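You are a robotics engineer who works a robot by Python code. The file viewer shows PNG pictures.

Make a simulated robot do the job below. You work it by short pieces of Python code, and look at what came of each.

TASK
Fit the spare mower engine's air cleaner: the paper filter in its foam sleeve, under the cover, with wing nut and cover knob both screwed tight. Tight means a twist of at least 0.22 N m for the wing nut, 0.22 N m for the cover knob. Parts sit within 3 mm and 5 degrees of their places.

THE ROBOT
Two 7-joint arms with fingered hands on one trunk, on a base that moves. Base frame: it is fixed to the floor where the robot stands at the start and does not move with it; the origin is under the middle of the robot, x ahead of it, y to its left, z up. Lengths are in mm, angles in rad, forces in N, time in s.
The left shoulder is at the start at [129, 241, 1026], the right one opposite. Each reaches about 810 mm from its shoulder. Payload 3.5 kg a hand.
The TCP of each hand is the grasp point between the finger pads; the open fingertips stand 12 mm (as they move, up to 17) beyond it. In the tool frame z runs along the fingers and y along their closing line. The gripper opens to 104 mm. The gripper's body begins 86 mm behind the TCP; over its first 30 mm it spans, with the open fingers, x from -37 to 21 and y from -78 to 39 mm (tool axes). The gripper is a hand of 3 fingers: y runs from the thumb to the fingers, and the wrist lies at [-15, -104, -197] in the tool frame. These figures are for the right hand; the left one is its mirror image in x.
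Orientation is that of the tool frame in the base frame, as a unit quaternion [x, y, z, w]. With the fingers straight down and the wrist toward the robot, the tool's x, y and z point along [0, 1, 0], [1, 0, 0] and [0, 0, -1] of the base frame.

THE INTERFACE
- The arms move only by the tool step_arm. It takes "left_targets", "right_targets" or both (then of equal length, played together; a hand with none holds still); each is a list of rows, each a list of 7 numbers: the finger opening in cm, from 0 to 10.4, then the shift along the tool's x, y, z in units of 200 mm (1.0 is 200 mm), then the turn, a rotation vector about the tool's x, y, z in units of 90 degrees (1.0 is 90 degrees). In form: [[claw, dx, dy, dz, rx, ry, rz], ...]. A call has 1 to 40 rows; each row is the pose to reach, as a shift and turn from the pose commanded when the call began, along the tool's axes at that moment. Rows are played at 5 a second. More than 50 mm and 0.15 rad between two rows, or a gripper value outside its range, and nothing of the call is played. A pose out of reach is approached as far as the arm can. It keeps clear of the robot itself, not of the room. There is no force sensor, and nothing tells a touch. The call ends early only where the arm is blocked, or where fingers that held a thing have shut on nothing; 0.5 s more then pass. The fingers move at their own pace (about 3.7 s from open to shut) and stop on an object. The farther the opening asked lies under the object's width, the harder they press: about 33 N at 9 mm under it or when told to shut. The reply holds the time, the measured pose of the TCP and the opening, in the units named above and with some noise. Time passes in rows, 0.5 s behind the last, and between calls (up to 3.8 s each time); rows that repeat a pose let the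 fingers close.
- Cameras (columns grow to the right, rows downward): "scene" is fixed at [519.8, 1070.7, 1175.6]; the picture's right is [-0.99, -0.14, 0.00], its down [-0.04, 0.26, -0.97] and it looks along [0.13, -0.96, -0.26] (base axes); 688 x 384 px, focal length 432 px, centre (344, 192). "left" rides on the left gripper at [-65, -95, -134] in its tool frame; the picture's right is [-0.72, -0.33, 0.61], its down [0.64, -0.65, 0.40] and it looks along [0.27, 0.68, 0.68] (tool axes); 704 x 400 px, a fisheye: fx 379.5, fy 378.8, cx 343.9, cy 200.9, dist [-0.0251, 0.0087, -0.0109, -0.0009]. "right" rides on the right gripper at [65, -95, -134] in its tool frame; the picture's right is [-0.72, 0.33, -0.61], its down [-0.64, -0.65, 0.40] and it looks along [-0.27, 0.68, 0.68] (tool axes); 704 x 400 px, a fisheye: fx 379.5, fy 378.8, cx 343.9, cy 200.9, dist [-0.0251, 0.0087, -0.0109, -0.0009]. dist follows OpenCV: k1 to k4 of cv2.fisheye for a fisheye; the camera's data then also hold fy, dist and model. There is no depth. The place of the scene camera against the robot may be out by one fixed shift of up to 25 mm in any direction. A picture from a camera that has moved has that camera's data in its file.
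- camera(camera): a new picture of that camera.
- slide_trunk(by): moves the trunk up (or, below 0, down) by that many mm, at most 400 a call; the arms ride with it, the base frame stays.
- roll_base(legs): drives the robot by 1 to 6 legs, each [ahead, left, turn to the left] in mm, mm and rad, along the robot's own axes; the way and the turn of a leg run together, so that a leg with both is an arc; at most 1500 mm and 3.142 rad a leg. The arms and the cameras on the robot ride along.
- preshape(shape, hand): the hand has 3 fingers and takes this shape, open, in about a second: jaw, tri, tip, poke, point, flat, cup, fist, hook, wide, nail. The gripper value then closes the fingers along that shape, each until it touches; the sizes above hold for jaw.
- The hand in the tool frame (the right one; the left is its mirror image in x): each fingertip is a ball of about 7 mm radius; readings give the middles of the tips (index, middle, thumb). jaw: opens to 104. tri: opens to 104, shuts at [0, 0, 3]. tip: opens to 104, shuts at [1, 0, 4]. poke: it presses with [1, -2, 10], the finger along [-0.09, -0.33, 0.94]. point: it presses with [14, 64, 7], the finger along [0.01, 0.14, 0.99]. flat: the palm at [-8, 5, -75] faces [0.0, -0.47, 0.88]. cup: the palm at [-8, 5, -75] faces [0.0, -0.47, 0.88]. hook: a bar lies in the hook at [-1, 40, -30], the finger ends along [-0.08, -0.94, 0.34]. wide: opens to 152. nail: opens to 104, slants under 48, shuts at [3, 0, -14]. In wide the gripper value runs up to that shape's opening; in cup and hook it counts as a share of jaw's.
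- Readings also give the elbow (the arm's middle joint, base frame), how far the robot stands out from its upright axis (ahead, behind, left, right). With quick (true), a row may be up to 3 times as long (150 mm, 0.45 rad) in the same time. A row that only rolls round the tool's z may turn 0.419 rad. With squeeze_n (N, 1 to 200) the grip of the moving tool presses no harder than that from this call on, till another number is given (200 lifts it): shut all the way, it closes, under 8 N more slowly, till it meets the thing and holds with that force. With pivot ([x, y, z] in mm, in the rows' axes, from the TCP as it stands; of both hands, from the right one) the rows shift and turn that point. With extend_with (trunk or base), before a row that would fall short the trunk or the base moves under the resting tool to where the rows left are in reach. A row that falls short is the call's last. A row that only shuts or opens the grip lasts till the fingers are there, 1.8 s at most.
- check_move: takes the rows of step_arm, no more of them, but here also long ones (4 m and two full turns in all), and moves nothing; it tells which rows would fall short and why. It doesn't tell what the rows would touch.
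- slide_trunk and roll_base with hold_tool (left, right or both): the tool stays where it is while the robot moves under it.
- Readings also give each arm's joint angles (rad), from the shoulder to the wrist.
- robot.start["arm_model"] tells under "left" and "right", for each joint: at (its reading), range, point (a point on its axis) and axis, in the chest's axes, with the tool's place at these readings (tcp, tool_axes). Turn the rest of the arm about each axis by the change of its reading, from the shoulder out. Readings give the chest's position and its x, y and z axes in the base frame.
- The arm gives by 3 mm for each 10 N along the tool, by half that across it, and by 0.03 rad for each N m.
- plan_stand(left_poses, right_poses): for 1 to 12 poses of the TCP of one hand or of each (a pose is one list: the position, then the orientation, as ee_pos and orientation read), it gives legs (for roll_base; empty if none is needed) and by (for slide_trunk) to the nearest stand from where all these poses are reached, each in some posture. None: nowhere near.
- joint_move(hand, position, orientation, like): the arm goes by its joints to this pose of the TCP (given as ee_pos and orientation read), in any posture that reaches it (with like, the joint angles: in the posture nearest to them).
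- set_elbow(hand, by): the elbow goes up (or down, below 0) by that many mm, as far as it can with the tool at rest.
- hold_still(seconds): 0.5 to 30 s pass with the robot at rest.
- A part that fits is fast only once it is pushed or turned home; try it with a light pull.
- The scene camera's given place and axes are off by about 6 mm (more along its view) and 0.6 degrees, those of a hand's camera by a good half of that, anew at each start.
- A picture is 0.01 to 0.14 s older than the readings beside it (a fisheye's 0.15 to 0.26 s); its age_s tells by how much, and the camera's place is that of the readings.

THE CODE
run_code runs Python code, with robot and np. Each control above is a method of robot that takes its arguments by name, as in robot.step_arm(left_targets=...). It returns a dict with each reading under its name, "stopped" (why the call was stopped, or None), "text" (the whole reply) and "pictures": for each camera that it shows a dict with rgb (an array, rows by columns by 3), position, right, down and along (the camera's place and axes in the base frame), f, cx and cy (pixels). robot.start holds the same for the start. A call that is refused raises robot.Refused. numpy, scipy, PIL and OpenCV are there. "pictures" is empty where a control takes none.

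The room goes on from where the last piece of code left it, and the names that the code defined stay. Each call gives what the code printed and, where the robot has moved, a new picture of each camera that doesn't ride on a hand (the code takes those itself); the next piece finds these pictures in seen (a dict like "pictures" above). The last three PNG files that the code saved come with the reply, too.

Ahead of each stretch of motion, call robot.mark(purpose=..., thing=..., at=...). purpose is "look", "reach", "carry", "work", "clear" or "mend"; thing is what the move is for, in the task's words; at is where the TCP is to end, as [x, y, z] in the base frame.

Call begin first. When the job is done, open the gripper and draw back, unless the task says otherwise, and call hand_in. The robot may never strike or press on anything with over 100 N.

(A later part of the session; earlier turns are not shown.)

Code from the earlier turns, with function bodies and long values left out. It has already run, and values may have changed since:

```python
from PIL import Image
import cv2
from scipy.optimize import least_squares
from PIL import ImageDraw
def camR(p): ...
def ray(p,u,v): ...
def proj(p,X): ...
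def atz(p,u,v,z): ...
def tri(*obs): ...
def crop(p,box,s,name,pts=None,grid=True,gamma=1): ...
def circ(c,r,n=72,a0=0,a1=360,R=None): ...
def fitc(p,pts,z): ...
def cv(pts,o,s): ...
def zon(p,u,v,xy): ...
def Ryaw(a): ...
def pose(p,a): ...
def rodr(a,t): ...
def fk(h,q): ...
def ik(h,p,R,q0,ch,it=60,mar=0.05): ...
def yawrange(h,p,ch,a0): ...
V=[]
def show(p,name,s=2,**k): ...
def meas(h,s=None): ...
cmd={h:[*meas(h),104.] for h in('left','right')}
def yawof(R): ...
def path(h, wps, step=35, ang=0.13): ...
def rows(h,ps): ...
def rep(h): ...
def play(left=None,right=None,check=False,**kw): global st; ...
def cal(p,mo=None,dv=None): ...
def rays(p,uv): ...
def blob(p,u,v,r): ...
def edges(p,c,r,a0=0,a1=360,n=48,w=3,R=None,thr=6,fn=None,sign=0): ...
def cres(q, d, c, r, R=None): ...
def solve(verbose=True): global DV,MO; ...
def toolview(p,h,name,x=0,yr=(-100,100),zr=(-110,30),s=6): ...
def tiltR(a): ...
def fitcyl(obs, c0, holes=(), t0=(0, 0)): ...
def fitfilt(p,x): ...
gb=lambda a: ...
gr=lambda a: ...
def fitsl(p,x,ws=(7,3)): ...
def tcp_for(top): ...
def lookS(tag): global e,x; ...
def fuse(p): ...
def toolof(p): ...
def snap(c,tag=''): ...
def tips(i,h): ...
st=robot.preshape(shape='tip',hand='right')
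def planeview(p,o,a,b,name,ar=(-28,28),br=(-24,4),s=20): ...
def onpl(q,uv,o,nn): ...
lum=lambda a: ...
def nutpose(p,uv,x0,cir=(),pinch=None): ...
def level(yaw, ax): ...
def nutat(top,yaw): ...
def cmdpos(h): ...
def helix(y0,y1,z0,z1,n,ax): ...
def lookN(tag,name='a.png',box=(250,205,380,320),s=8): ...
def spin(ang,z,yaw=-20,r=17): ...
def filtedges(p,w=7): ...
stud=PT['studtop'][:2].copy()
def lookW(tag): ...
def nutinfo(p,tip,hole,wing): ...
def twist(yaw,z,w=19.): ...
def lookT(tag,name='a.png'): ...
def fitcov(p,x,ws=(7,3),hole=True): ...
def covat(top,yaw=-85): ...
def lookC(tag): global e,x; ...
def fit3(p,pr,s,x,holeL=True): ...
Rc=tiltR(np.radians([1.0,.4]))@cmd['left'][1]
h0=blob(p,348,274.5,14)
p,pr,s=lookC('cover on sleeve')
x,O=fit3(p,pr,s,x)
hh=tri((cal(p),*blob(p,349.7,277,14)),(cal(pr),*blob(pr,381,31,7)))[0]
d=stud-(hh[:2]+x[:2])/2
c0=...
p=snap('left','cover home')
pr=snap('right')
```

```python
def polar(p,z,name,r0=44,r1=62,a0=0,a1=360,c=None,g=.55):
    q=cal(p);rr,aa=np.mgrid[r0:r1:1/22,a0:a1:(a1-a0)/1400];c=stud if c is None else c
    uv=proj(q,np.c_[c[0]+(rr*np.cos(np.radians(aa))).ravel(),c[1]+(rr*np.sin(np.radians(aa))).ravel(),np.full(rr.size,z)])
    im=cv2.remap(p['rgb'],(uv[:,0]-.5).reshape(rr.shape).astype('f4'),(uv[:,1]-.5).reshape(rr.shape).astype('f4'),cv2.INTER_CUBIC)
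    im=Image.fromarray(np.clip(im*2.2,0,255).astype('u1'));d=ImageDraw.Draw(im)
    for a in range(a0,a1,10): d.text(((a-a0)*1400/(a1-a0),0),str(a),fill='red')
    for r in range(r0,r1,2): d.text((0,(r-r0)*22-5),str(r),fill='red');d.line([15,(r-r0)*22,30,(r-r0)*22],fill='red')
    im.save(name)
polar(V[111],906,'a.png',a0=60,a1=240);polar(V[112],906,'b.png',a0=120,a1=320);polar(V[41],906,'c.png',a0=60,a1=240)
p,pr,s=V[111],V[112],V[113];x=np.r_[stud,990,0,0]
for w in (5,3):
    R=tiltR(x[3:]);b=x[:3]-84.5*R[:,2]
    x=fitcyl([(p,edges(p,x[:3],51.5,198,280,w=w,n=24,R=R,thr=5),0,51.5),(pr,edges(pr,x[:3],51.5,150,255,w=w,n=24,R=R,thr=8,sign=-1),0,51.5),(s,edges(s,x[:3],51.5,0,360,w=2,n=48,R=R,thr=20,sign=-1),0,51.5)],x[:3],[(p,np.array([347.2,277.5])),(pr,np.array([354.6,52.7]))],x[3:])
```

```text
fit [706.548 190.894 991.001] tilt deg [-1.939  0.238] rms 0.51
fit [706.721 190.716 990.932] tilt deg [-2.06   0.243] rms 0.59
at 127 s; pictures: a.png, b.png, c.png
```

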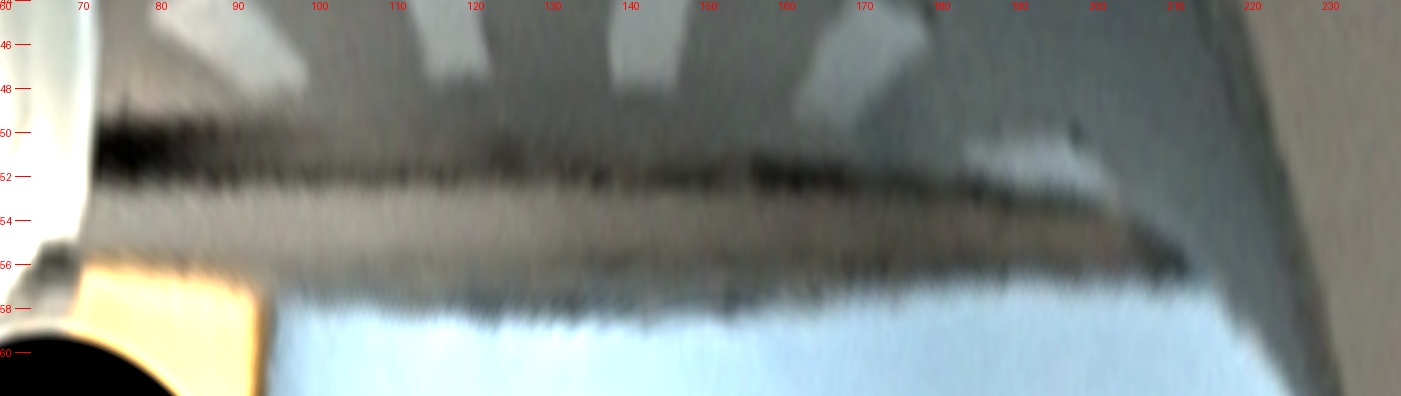

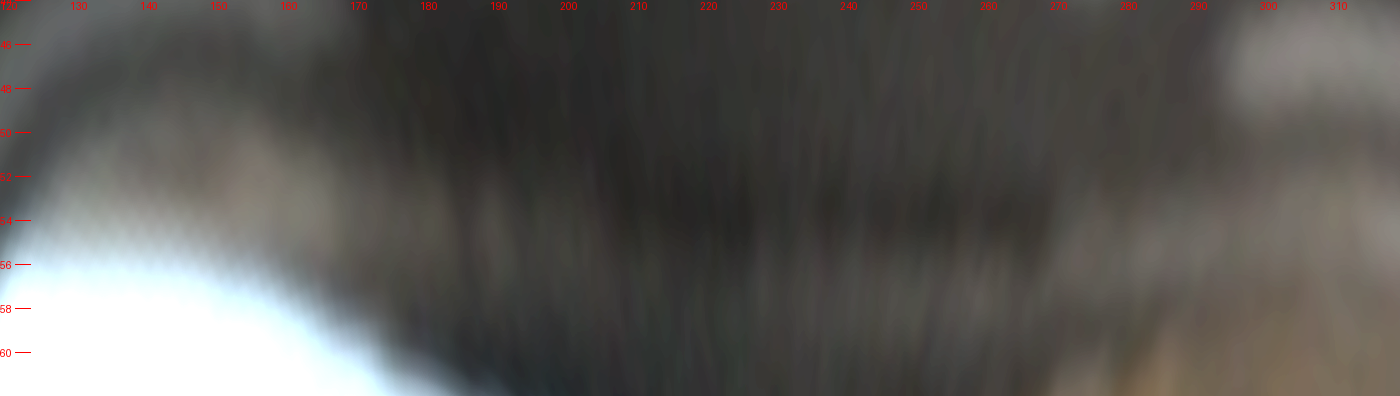

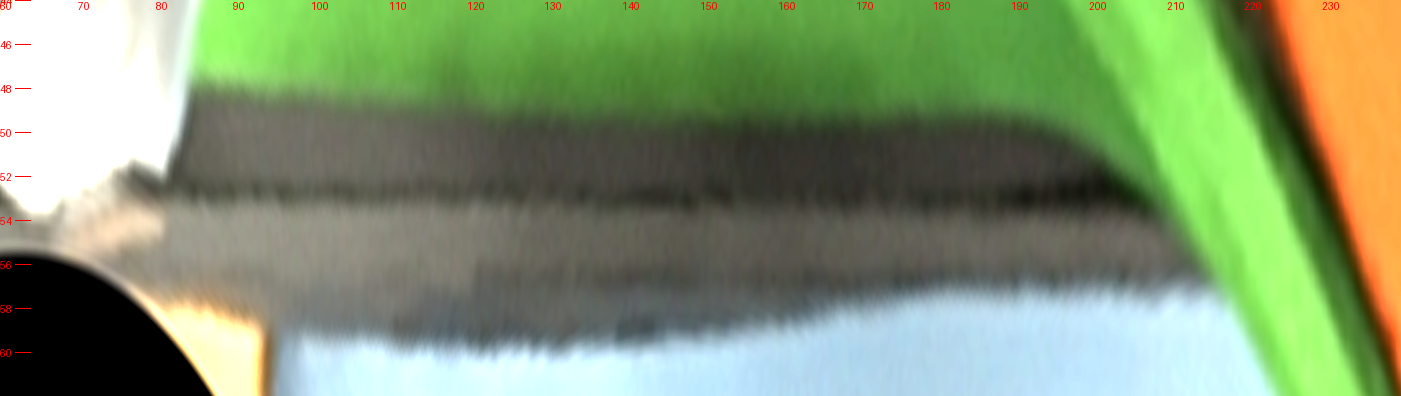

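```python
c0=cmd['left'][0].copy();Rc=tiltR(np.radians([1.8,-.1]))@cmd['left'][1]
robot.mark(purpose='mend',thing='cover',at=[float(c0[0]),float(c0[1]),979])
play(left=path('left',[([c0[0],c0[1],989.5],None,None,4.5),([c0[0],c0[1]-.3,989.5],Rc,None),([c0[0],c0[1]-.3,979.5],Rc,None,2)],ang=.017))
p=snap('left','cover home2');crop(p,(260,150,560,400),4,'a.png',gamma=.7);polar(p,906,'b.png',a0=60,a1=240)
pr=snap('right');crop(snap('scene'),(270,115,360,220),9,'c.png',gamma=.8)
```

```text
left t 128.8 pos [700.6 188.5 985.2] yaw -85.1 err [-1.982 -0.778  5.7  ] rot err deg [-0.247 -0.099 -0.098] w 100.1 stopped None
   tips [[-5.6, 54.7, 3.9], [11.0, 55.1, 4.1], [1.5, -59.0, 1.4]] q [0.97, 0.265, -0.881, 1.665, 1.161, -1.475, -0.428] elbow [554.3, 491.6, 1087.6] chest [291.9, 193.2, 1261.6]
["left joints allow a turn about the tool's z of: [2.443, -1.571]"]
V 114 left cover home2
V 115 right 
V 116 scene
at 129 s; pictures: scene, a.png, b.png, c.png
```

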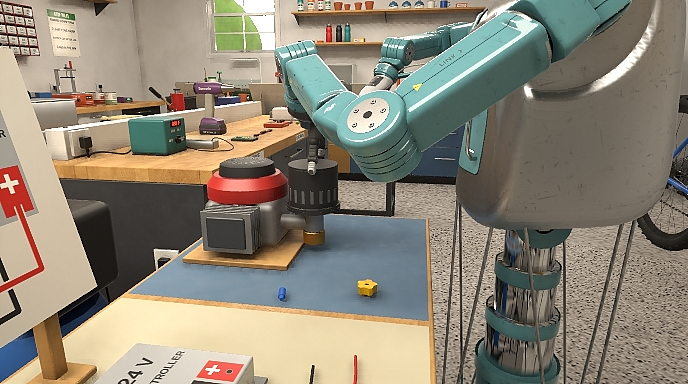

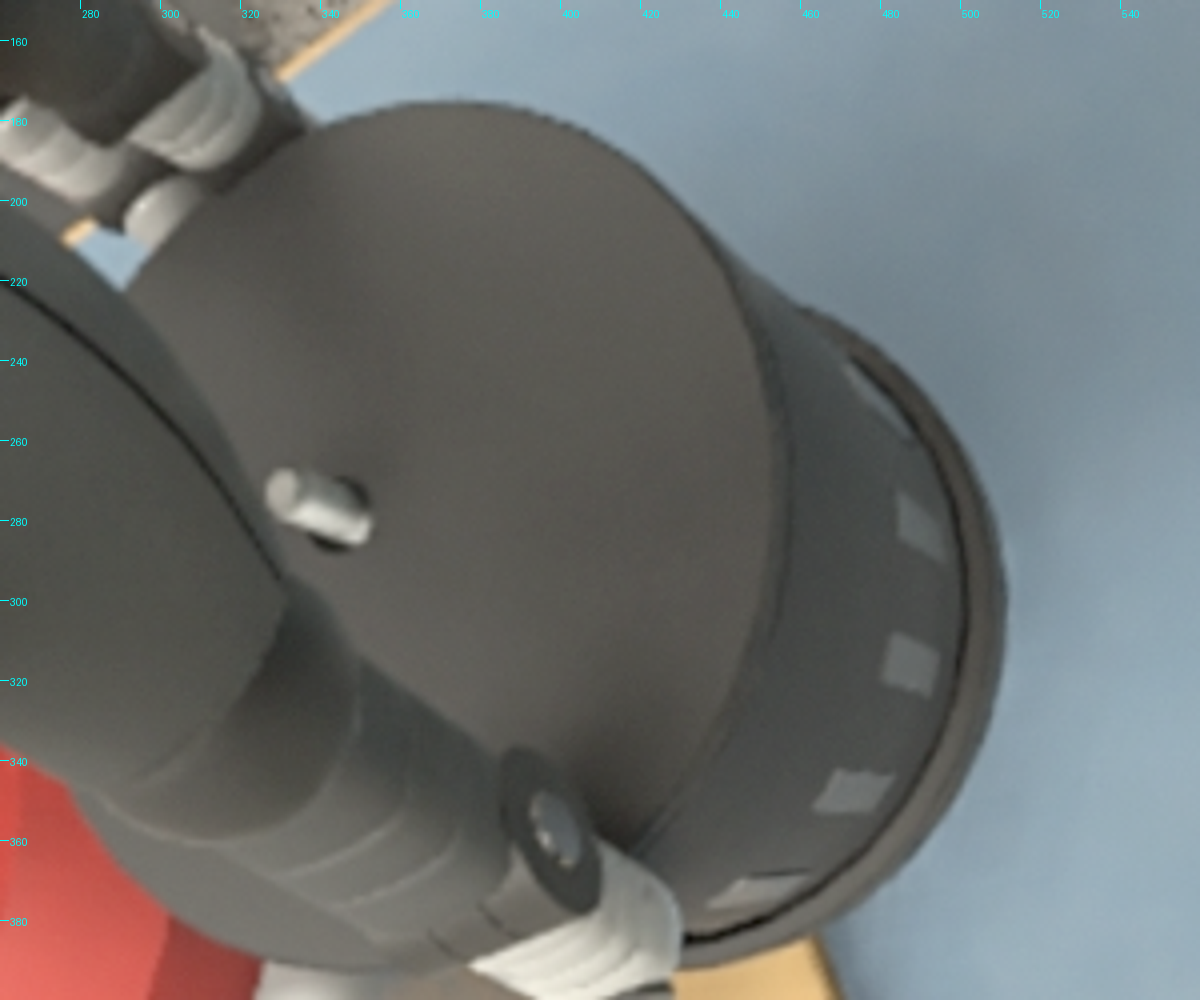

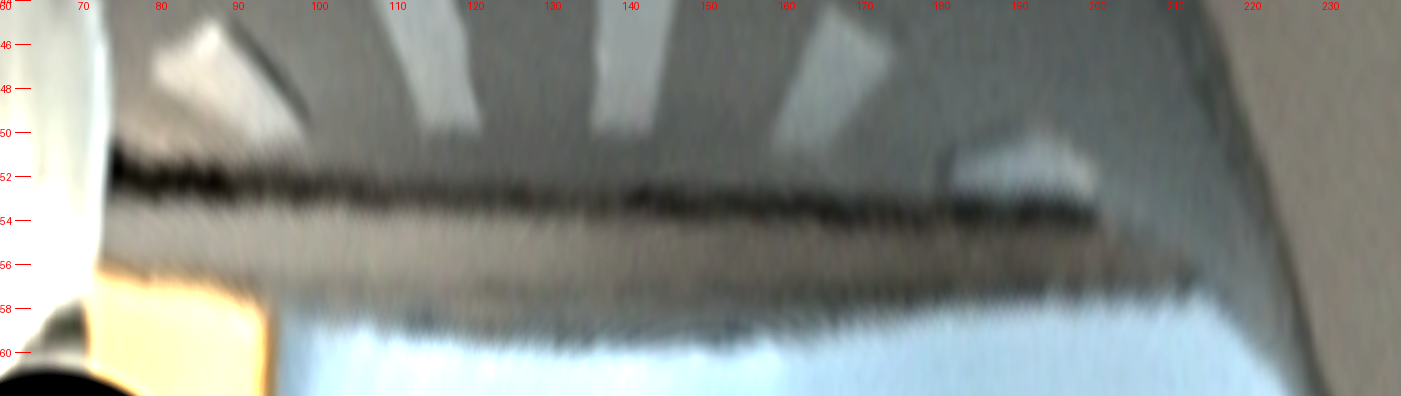

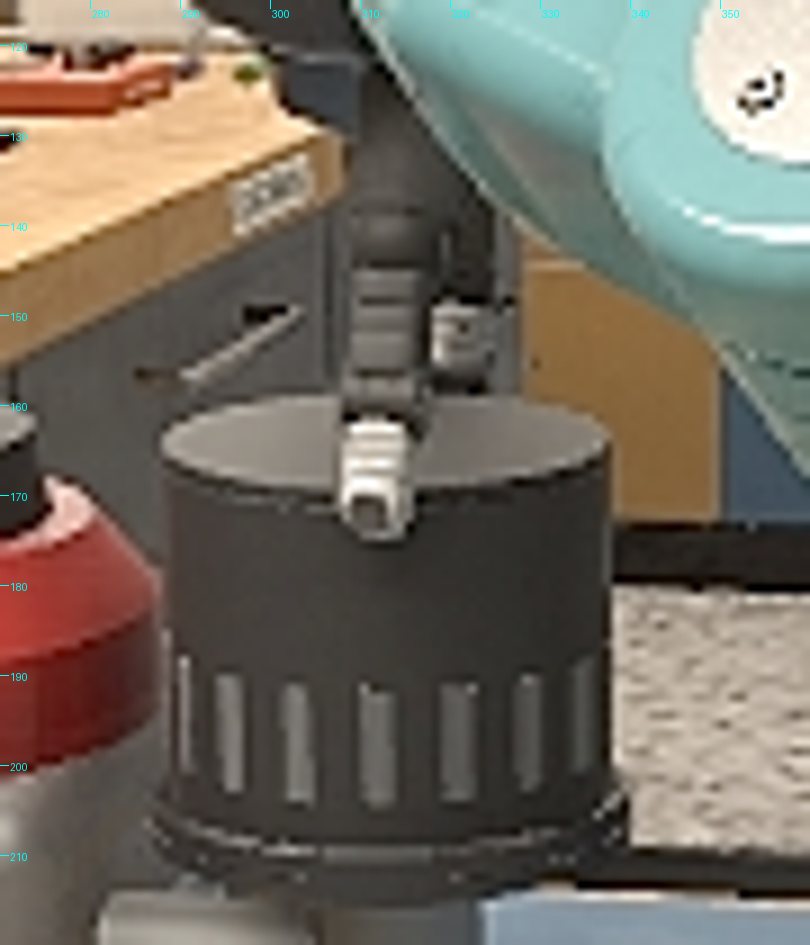

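```python
def fittop(p,pr,s,hl,hr):
    x=np.r_[stud,990,0,0]
    for w in (5,3):
        R=tiltR(x[3:])
        x=fitcyl([(p,edges(p,x[:3],51.5,198,280,w=w,n=24,R=R,thr=5),0,51.5),(pr,edges(pr,x[:3],51.5,150,255,w=w,n=24,R=R,thr=8,sign=-1),0,51.5),(s,edges(s,x[:3],51.5,0,360,w=2,n=48,R=R,thr=20,sign=-1),0,51.5)],x[:3],[(p,np.array(hl)),(pr,np.array(hr))],x[3:])
    return x
x=fittop(V[114],V[115],V[116],[344.2,278.3],[354.8,52.7])
for i,box,nm in((13,(420,320,600,400),'a.png'),(11,(380,300,560,400),'b.png'),(15,(410,305,570,400),'c.png')):
    q=cal(V[i]);crop(V[i],box,8,nm,np.vstack([proj(q,circ([*stud,z],r,90)) for z,r in((899.5,18.5),(899.5,53.1),(906,53.1))]),gamma=.6)
```

```text
fit [705.702 191.625 991.003] tilt deg [-0.861  0.529] rms 0.78
fit [705.669 191.669 991.078] tilt deg [-0.691  0.431] rms 0.78
at 129 s; pictures: a.png, b.png, c.png
```

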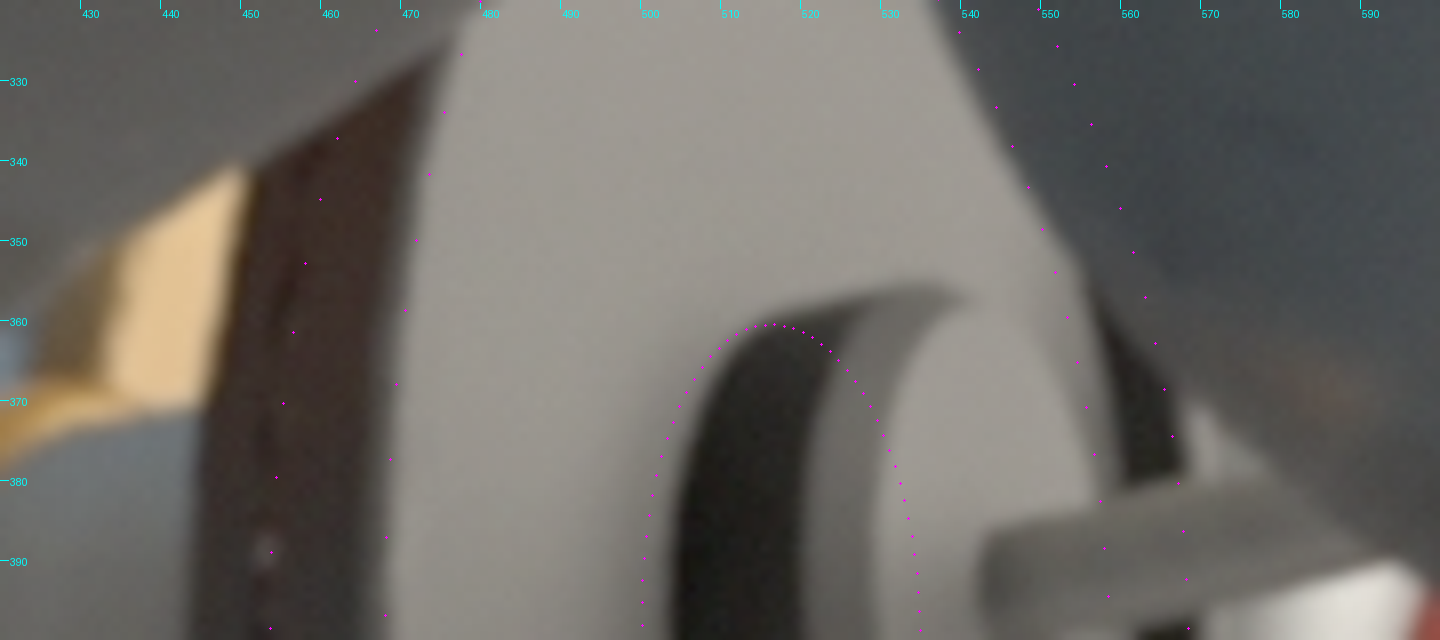

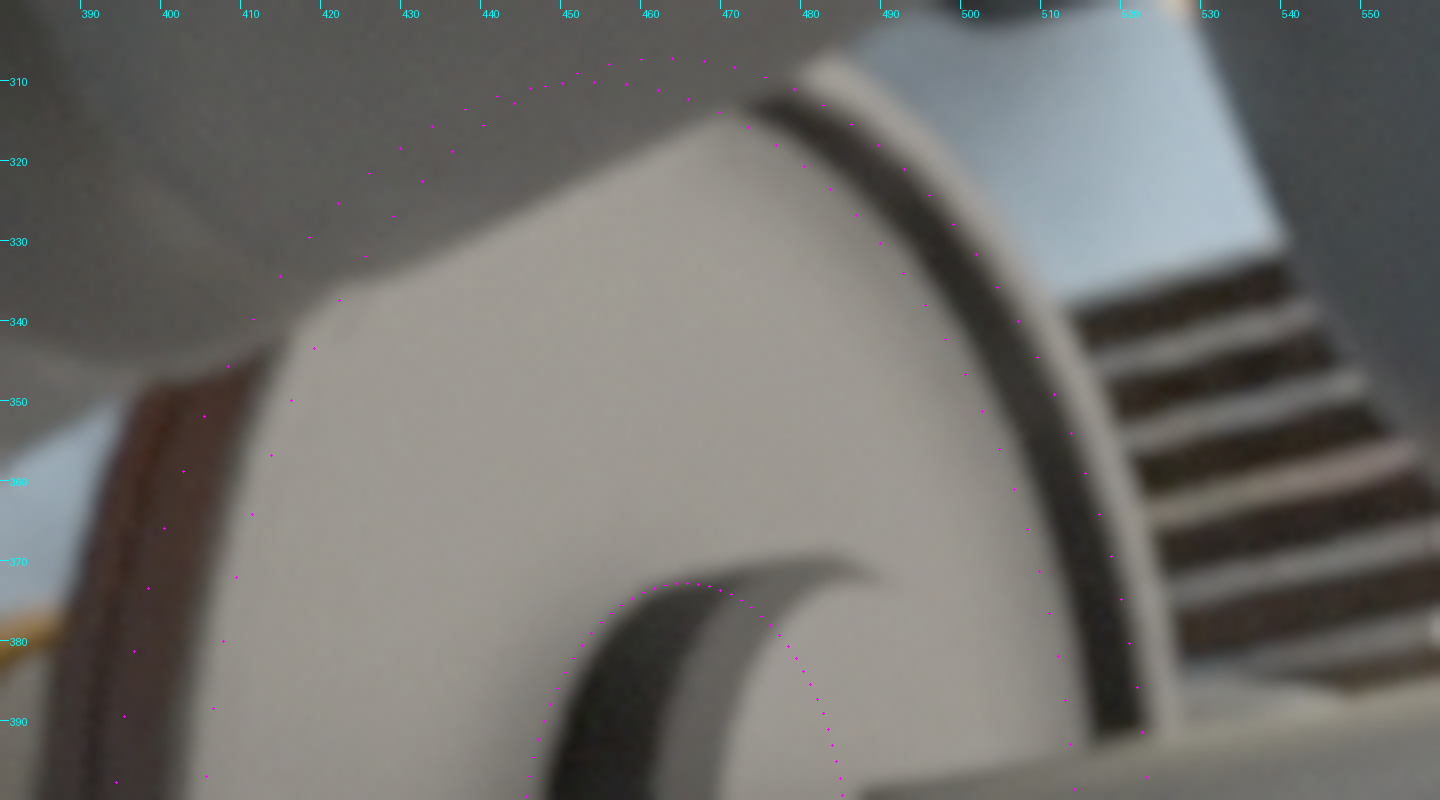

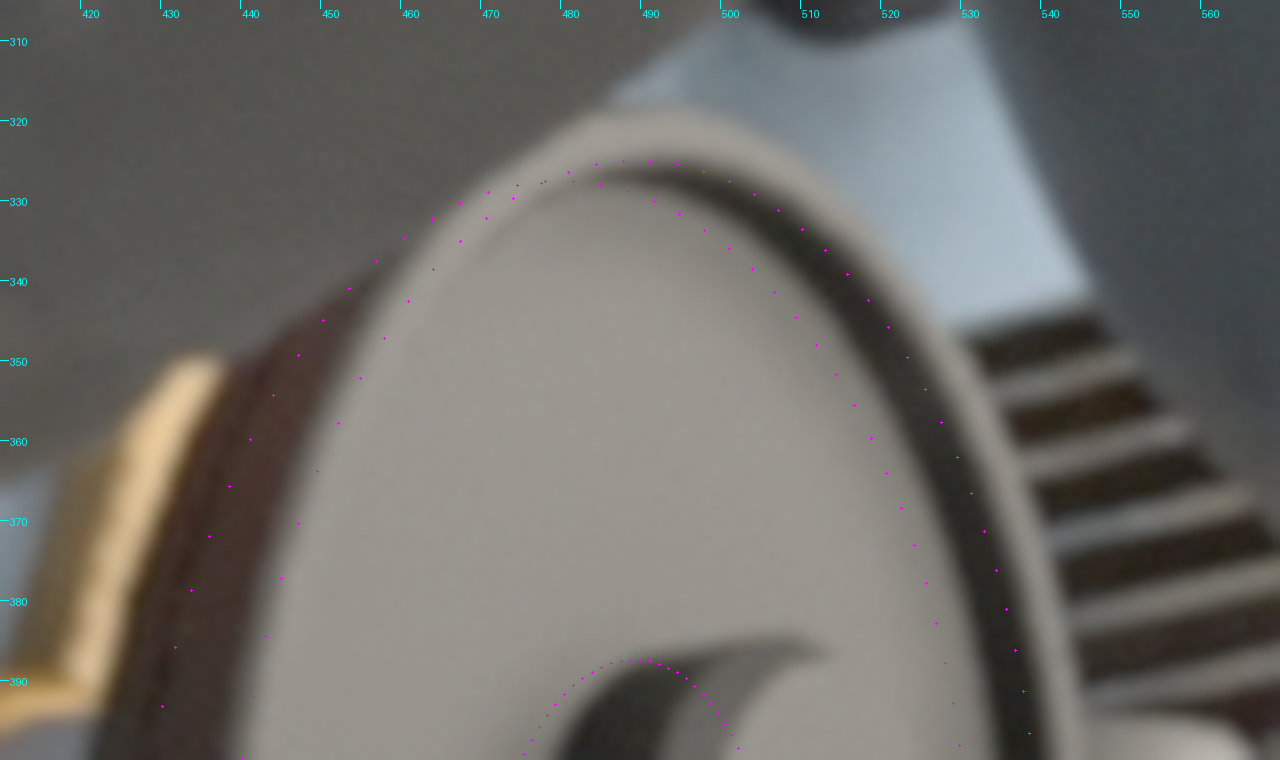

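```python
c0=cmd['left'][0].copy();Rc=tiltR(np.radians([.7,.3]))@cmd['left'][1]
play(left=path('left',[([c0[0],c0[1],988],None,None,4.5),([c0[0]-.2,c0[1]+.3,988],Rc,None)]))
p=snap('left','cover hover');crop(p,(260,150,560,400),4,'a.png',gamma=.7);polar(p,906.3,'b.png',a0=60,a1=240)
pr=snap('right');s=snap('scene');crop(s,(280,150,346,220),14,'c.png',gamma=.7)
x=fittop(p,pr,s,[346,279],[354.8,52.7])
```

```text
left t 129.7 pos [702.  188.7 987.4] yaw -85.2 err [-0.382 -0.878 -0.6  ] rot err deg [-0.055  0.219 -0.198] w 94.8 stopped None
   tips [[-5.6, 54.7, 3.9], [11.0, 55.1, 4.1], [0.8, -57.6, 1.9]] q [0.984, 0.26, -0.885, 1.658, 1.164, -1.492, -0.421] elbow [557.0, 491.0, 1088.2] chest [292.8, 192.1, 1262.6]
["left joints allow a turn about the tool's z of: [1.92, -1.571]"]
V 117 left cover hover
V 118 right 
V 119 scene 
fit [706.884 190.537 990.532] tilt deg [-0.982 -0.037] rms 0.65
fit [706.677 190.818 990.555] tilt deg [-0.876  0.015] rms 0.61
at 130 s; pictures: scene, a.png, b.png, c.png
```

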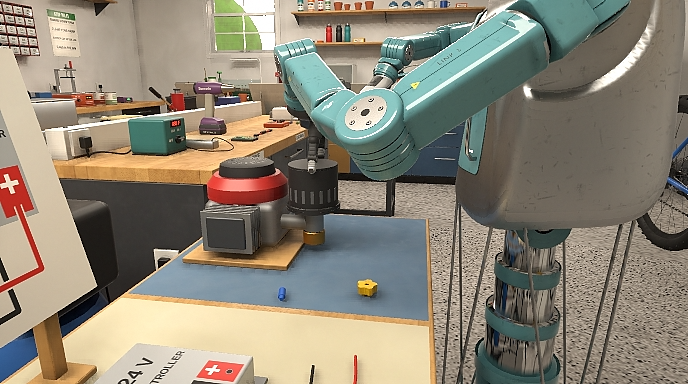

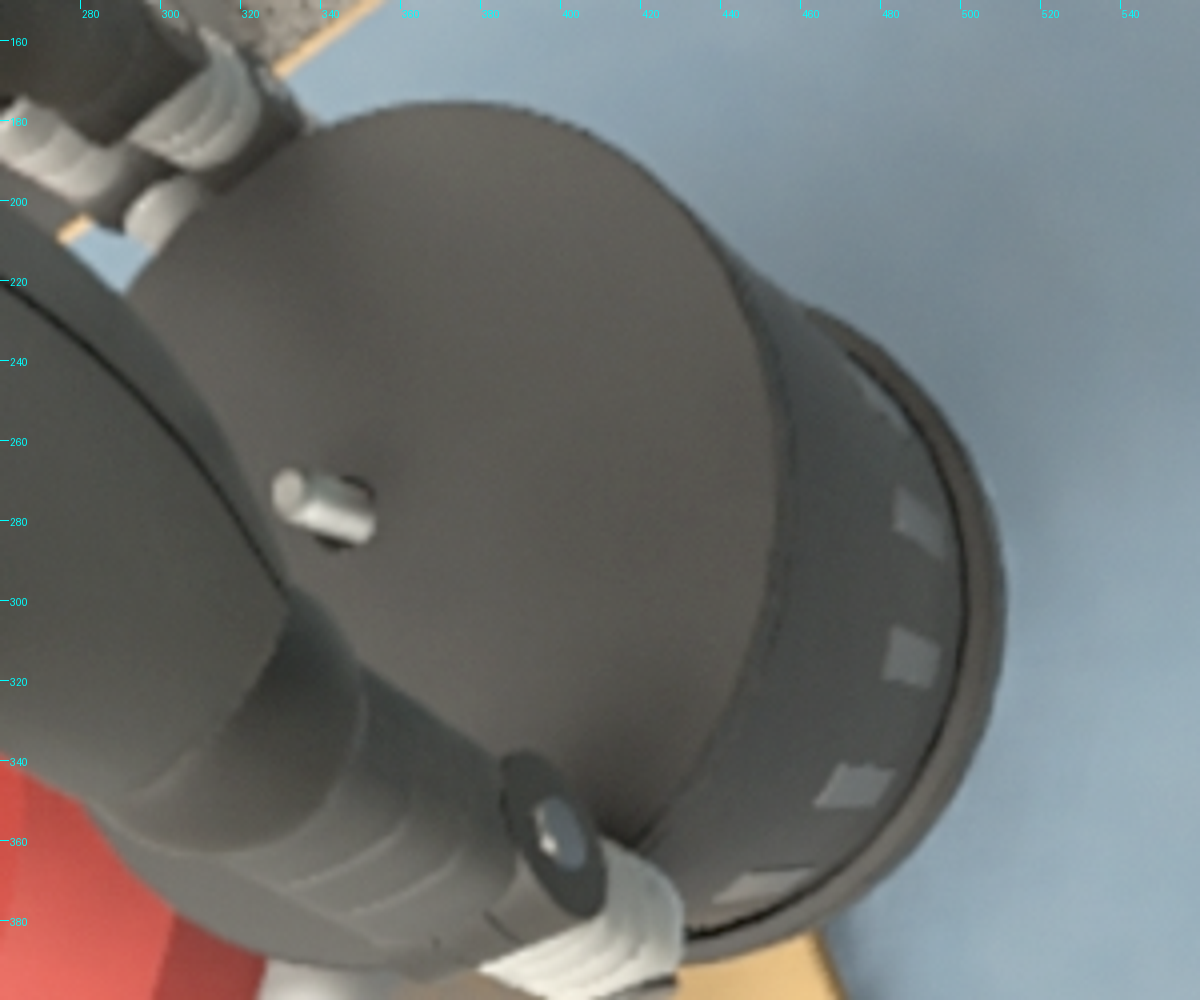

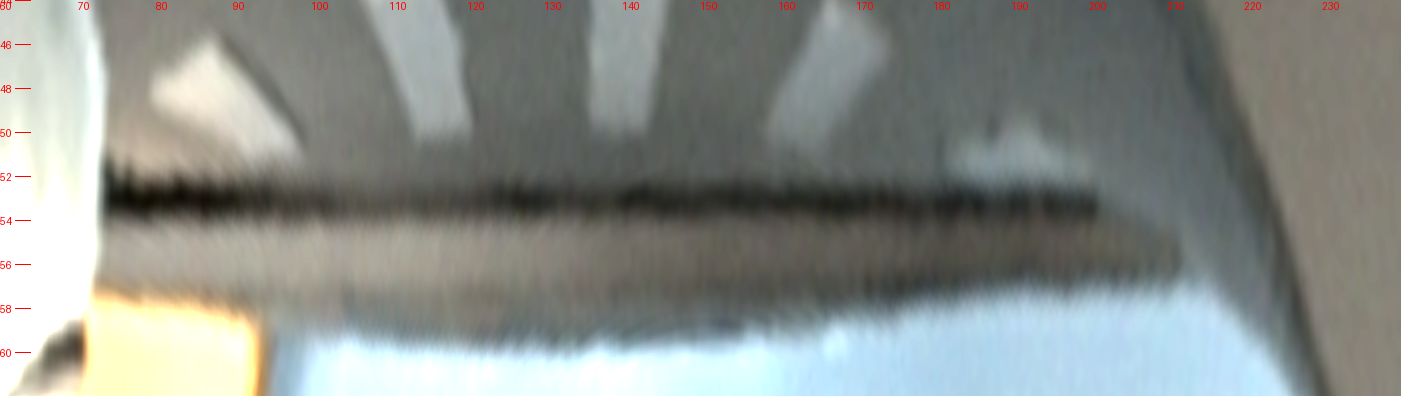

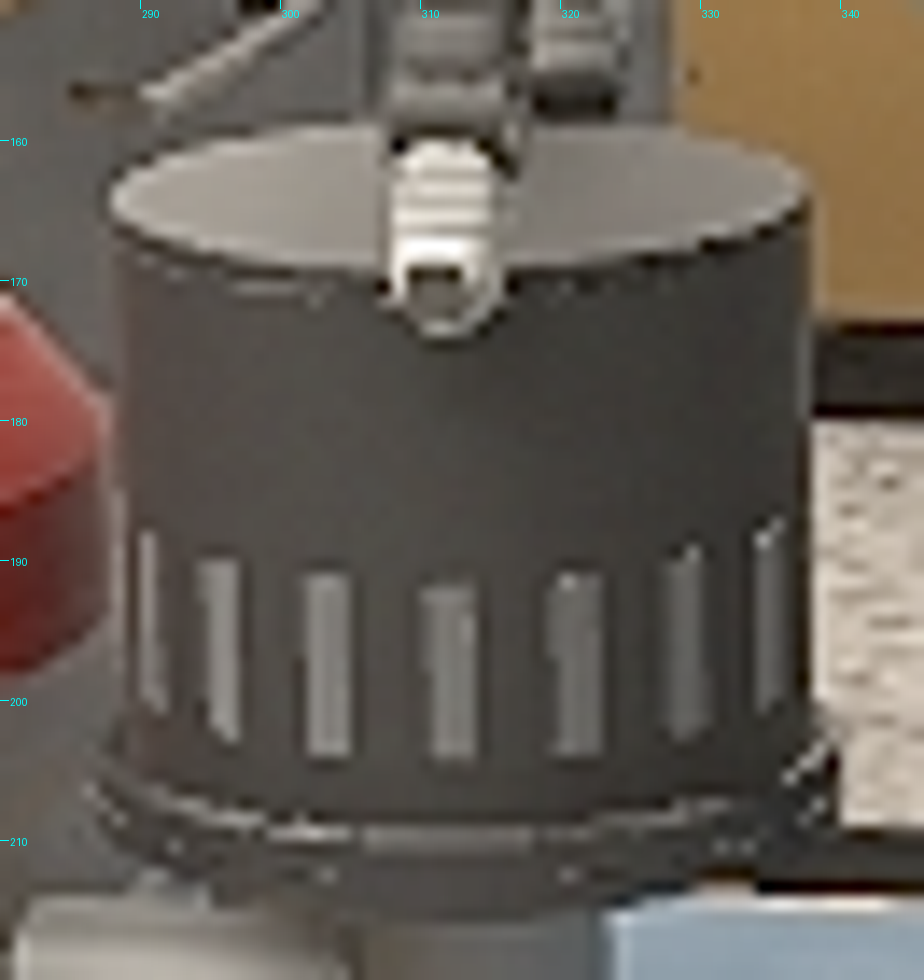

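```python
qs=cal(V[119]);dirs=(np.array(qs['position'][:2])-stud);dirs/=np.linalg.norm(dirs)
def col(i,u0,u1,v0,v1): return V[i]['rgb'][v0:v1,u0:u1].astype(float).mean(1)
for i in (0,22,107,110,119):
    print(i,'rows 194..215',col(i,322,326,194,215).mean(1).round().astype(int))
for i in (0,22,107,110,119):
    print(i,'mid rows 200..215',col(i,311,314,200,215).mean(1).round().astype(int))
for i,v0 in((107,168),(119,186)): print(i,v0,col(i,311,313,v0,v0+28).mean(1).round().astype(int))
for z in (901.3,906.3): print(z,proj(qs,[[*(stud+dirs*r),z] for r in(-56.5,-53.3,52,53.3,56.5)])[:,1])
for i,z in((107,1028),(110,994),(113,990),(119,990)):
    s=V[i];x=np.r_[stud,z,0,0]
    for k in range(2):
        e=edges(s,x[:3],51.5,0,360,w=2,n=72,thr=20,sign=-1,R=tiltR(x[3:]));d=rays(s,e)
        so=least_squares(lambda y:cres(qs,d,np.r_[y[0],stud[1],y[1]],y[4],tiltR(y[2:4])),[x[0],x[2],0,0,51.5],loss='soft_l1',f_scale=.2,x_scale=[1,1,.02,.02,1]).x;x=np.r_[so[0],stud[1],so[1:4]]
    print(i,x[:3],np.degrees(x[3:]),so[4])
q=cal(V[118]);pts=np.vstack([proj(q,circ([*stud,906.3],53.3,60)),proj(q,circ([*stud,990.5],51.5,60))])
crop(V[118],(250,10,400,160),7,'a.png',pts,gamma=.55);crop(V[106],(250,10,400,160),7,'b.png',pts,gamma=.55)
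```

```text
0 rows 194..215 [ 84 105  60  19  19 122  98  91  93  92  92  87 104  99 113  50  33  37  52  34  39]
22 rows 194..215 [82 70  4  3  9 81 74 67 71 70 72 66 80 70 90 54 32 39 36 35 41]
107 rows 194..215 [57 57 57 61 60 62 63 61 59 58 52 46 46 42 63 42 32 37 28 33 34]
110 rows 194..215 [34 34 34 35 33 36 36 36 32 29 29 27 26 18 57 44 33 37 28 32 34]
119 rows 194..215 [37 39 38 39 38 39 38 38 39 37 28 28 27 21 54 42 33 37 26 33 34]
0 mid rows 200..215 [110 108 103 108  17  32  28  43 104 106  57  41  47  46  46]
22 mid rows 200..215 [32 24 67 62 10 19 15 29 66 79 63 41 45 45 45]
107 mid rows 200..215 [82 78 79 77 73 70 68 67 68 75 55 39 43 44 44]
110 mid rows 200..215 [77 76 82 46 37 36 36 36 27 68 61 39 43 44 43]
119 mid rows 200..215 [84 84 84 89 48 35 39 38 29 69 60 39 43 44 43]
107 168 [42 42 42 43 33 85 85 84 86 85 84 84 83 84 83 82 85 92 48 38 42 41 40 34 35 82 66 68]
119 186 [42 42 43 44 40 49 92 84 84 83 84 85 86 86 86 86 86 92 48 36 40 38 30 70 61 39 43 44]
901.3 [197.517 197.9   212.024 212.219 212.701]
906.3 [195.38  195.756 209.651 209.843 210.317]
107 [ 707.374  190.337 1027.688] [-1.14  0.03] 51.15747810467648
110 [706.849 190.337 993.348] [-2.693  0.007] 50.987040262235595
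113 [706.866 190.337 990.571] [-2.888 -0.133] 50.91142622107645
119 [706.735 190.337 990.183] [-1.278 -0.219] 51.06919070283641
at 130 s; pictures: a.png, b.png
```

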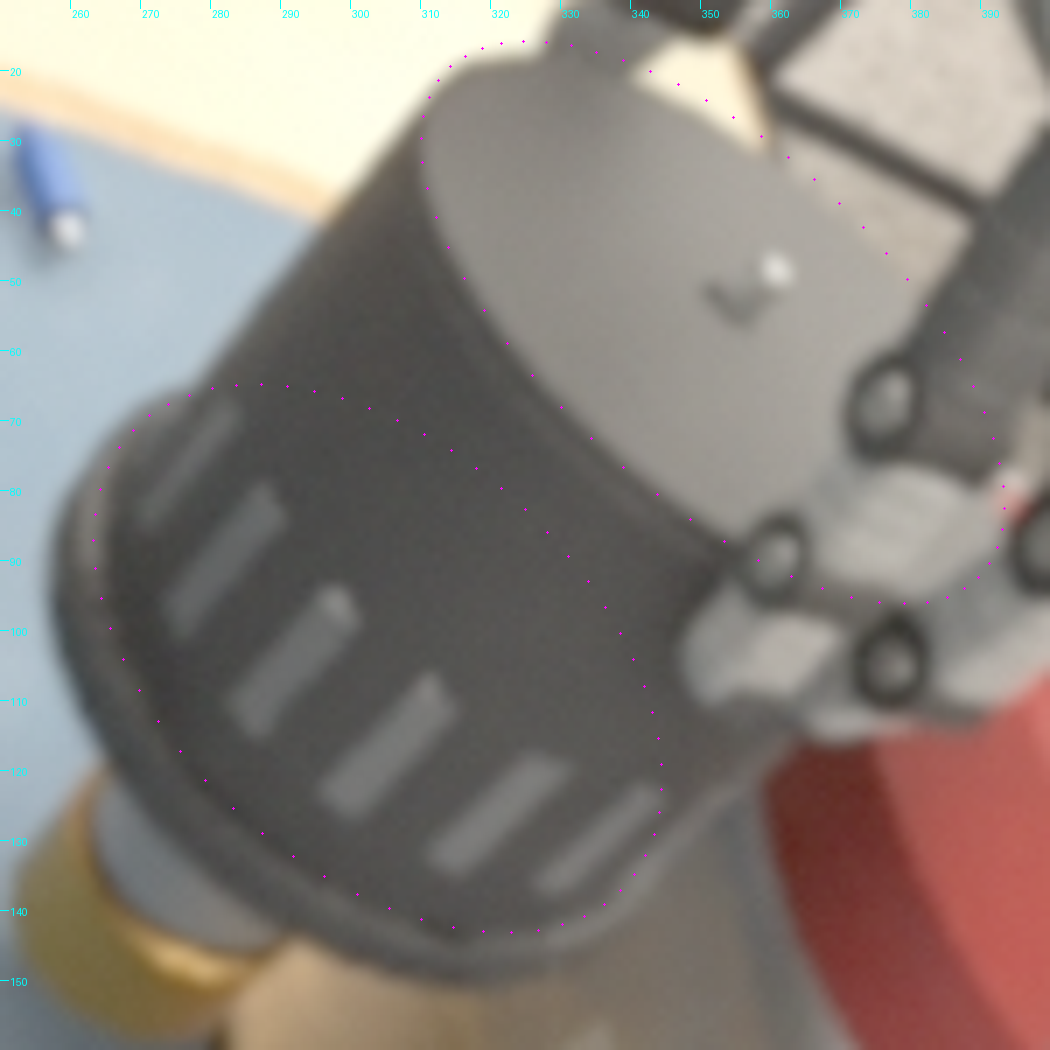

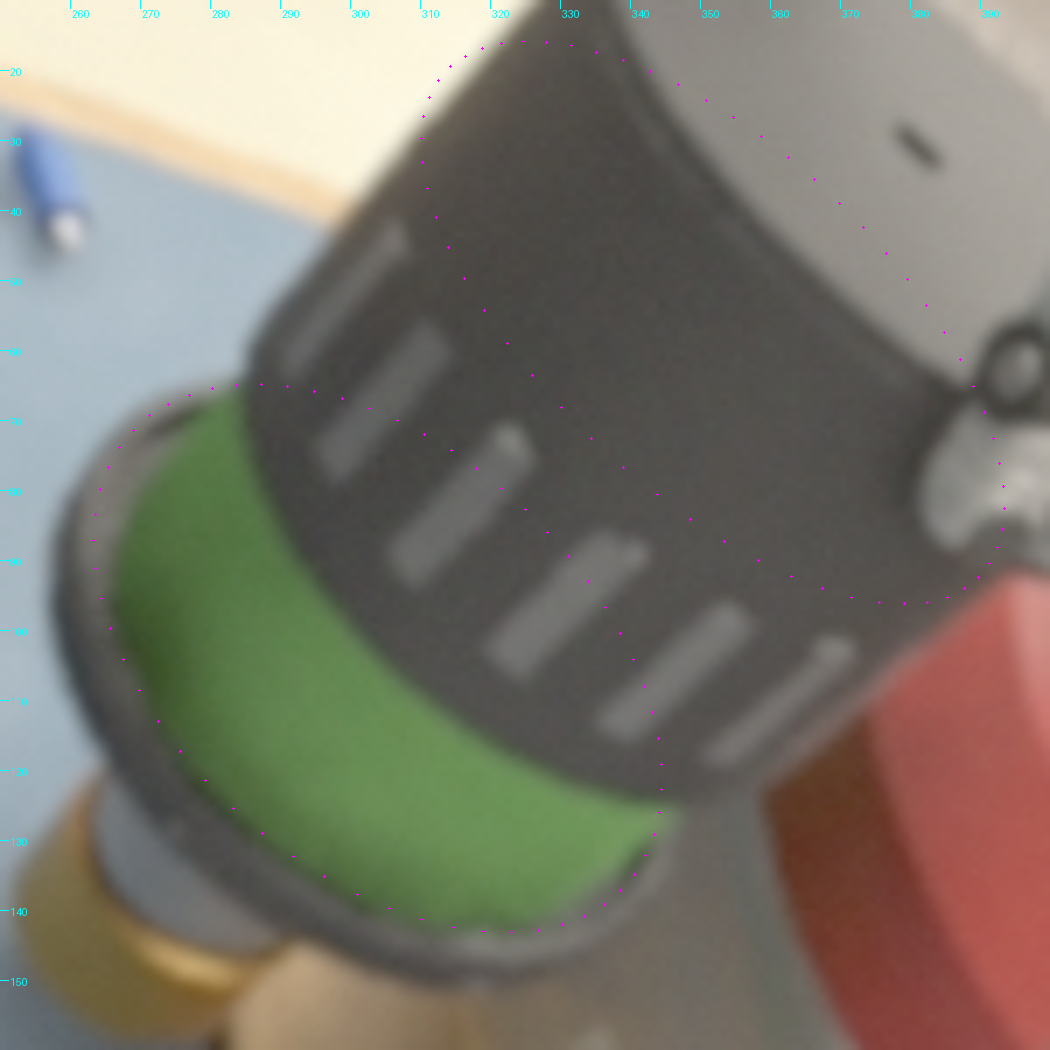

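```python
print(cmd)
pl=snap('left','c0'); pr=snap('right','c0'); ps=snap('scene','c0')
show(pl,'a.png'); show(pr,'b.png'); crop(ps,(230,90,400,240),6,'c.png')
```

```text
{'left': [array([702.382, 189.578, 988.   ]), array([[ 0.996,  0.087, -0.025],
       [ 0.088, -0.994,  0.068],
       [-0.019, -0.07 , -0.997]]), 92], 'right': [array([ 600.,  -30., 1030.]), array([[-0.766,  0.643,  0.   ],
       [ 0.643,  0.766, -0.   ],
       [-0.   , -0.   , -1.   ]]), 60]}
V 120 left c0
V 121 right c0
V 122 scene c0
at 130 s; pictures: a.png, b.png, c.png
```

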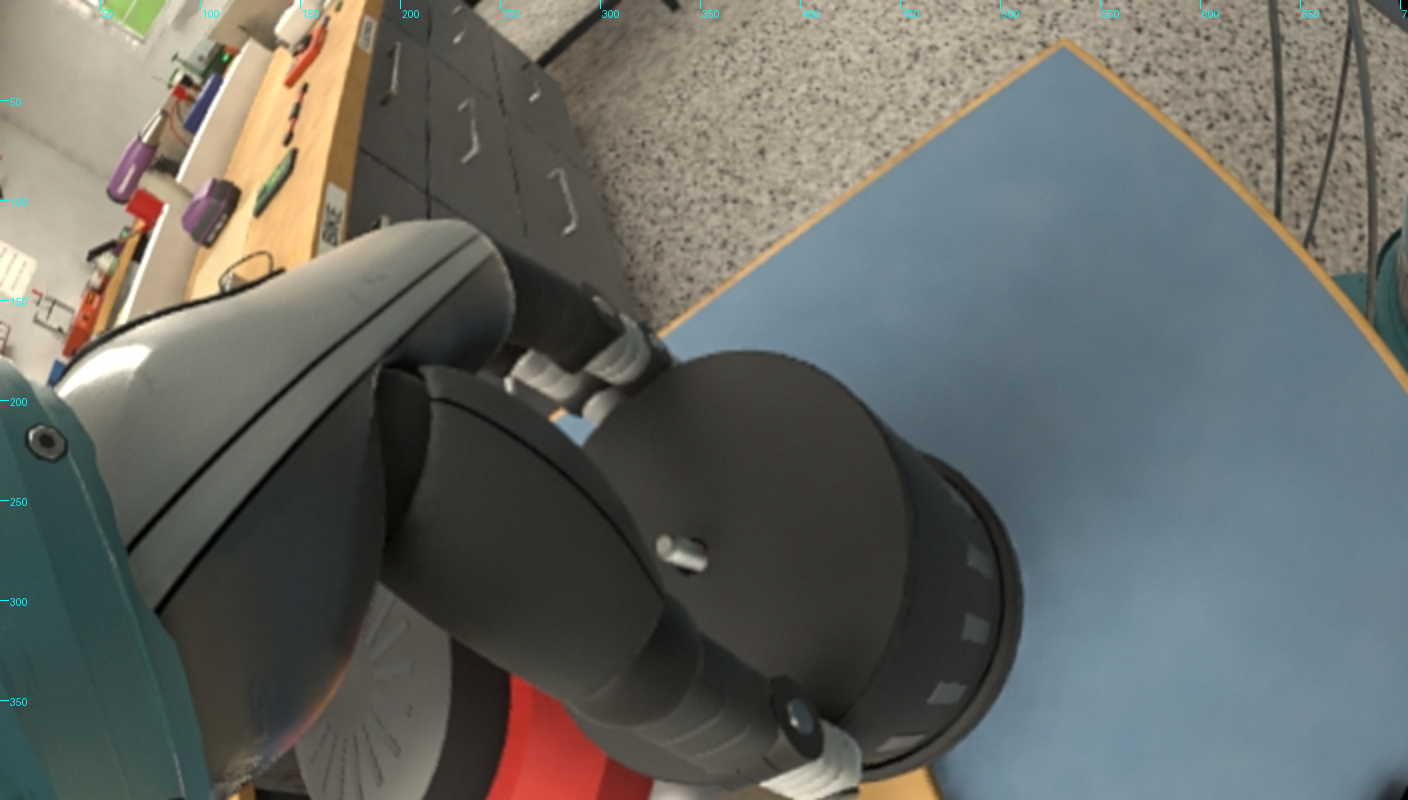

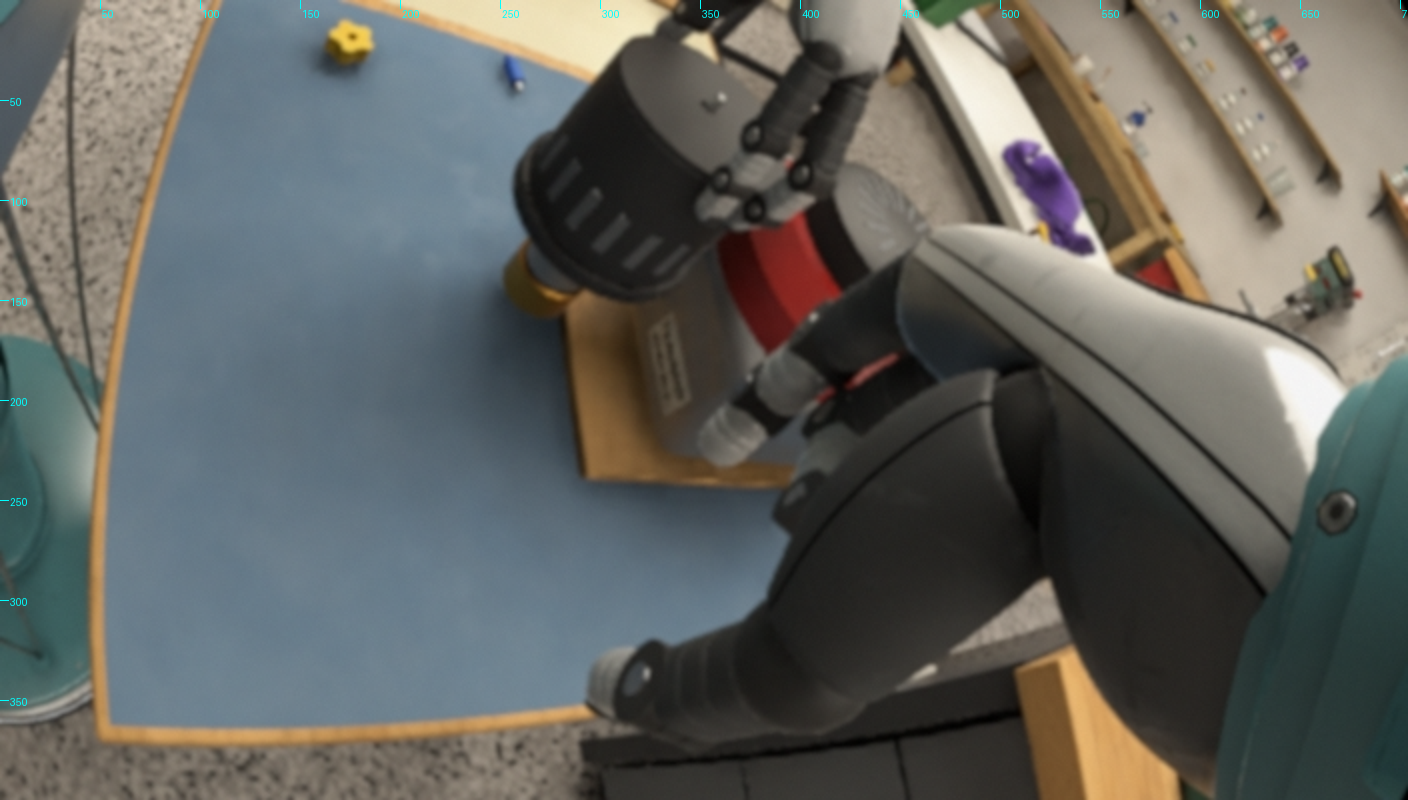

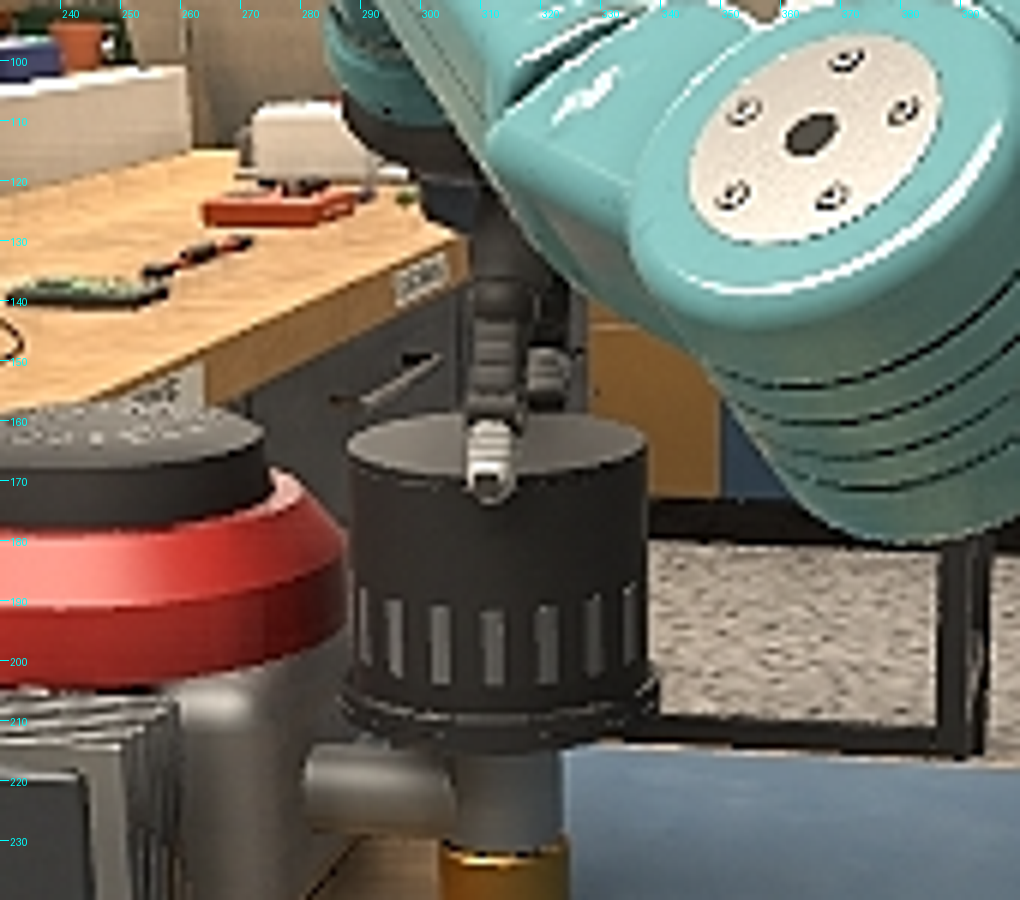

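```python
crop(pr,(245,10,405,170),7,'a.png',gamma=.6); crop(pl,(300,190,530,400),5,'b.png',gamma=.6)
print(fittop(pl,pr,ps,[346,279],[354.8,52.7]))
print(st['text'])
polar(pl,906.5,'c.png',a0=60,a1=240)
```

```text
fit [706.892 190.526 990.525] tilt deg [-0.986 -0.063] rms 0.65
fit [706.783 190.694 990.56 ] tilt deg [-0.898 -0.026] rms 0.67
[706.783 190.694 990.56   -0.016  -0.   ]
time_s: 129.7
left_ee_pos: [702.0, 188.7, 987.4]
left_orientation: [0.998, 0.042, -0.013, -0.034]
left_width: 94.8
left_shape: wide
left_fingertips: [[-5.6, 54.7, 3.9], [11.0, 55.1, 4.1], [0.8, -57.6, 1.9]]
left_joint angles: [0.984, 0.26, -0.885, 1.658, 1.164, -1.492, -0.421]
left_elbow: [557.0, 491.0, 1088.2]
right_ee_pos: [600.4, -27.7, 1030.5]
right_orientation: [0.342, 0.94, 0.0, 0.001]
right_width: 58.1
right_shape: tip
right_fingertips: [[0.2, 36.9, 3.5], [-9.4, -4.1, -46.7], [0.3, -38.5, 3.0]]
right_joint angles: [2.042, 1.417, -2.126, 2.482, 1.306, -0.787, 0.262]
right_elbow: [384.9, -341.9, 1271.0]
left joints allow a turn about the tool's z of: [1.92, -1.571]
trunk travel left (down, up): [-356.0, 398.0]
robot x, y, heading: [265.6, 190.1, 0.003]
stands out: [502.0, 240.0, 367.0, 601.0]
chest position: [292.8, 192.1, 1262.6]
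chest axes: [[0.9962, 0.0014, -0.0868], [-0.0014, 1.0, 0.0], [0.0868, 0.0001, 0.9962]]
at 130 s; pictures: a.png, b.png, c.png
```

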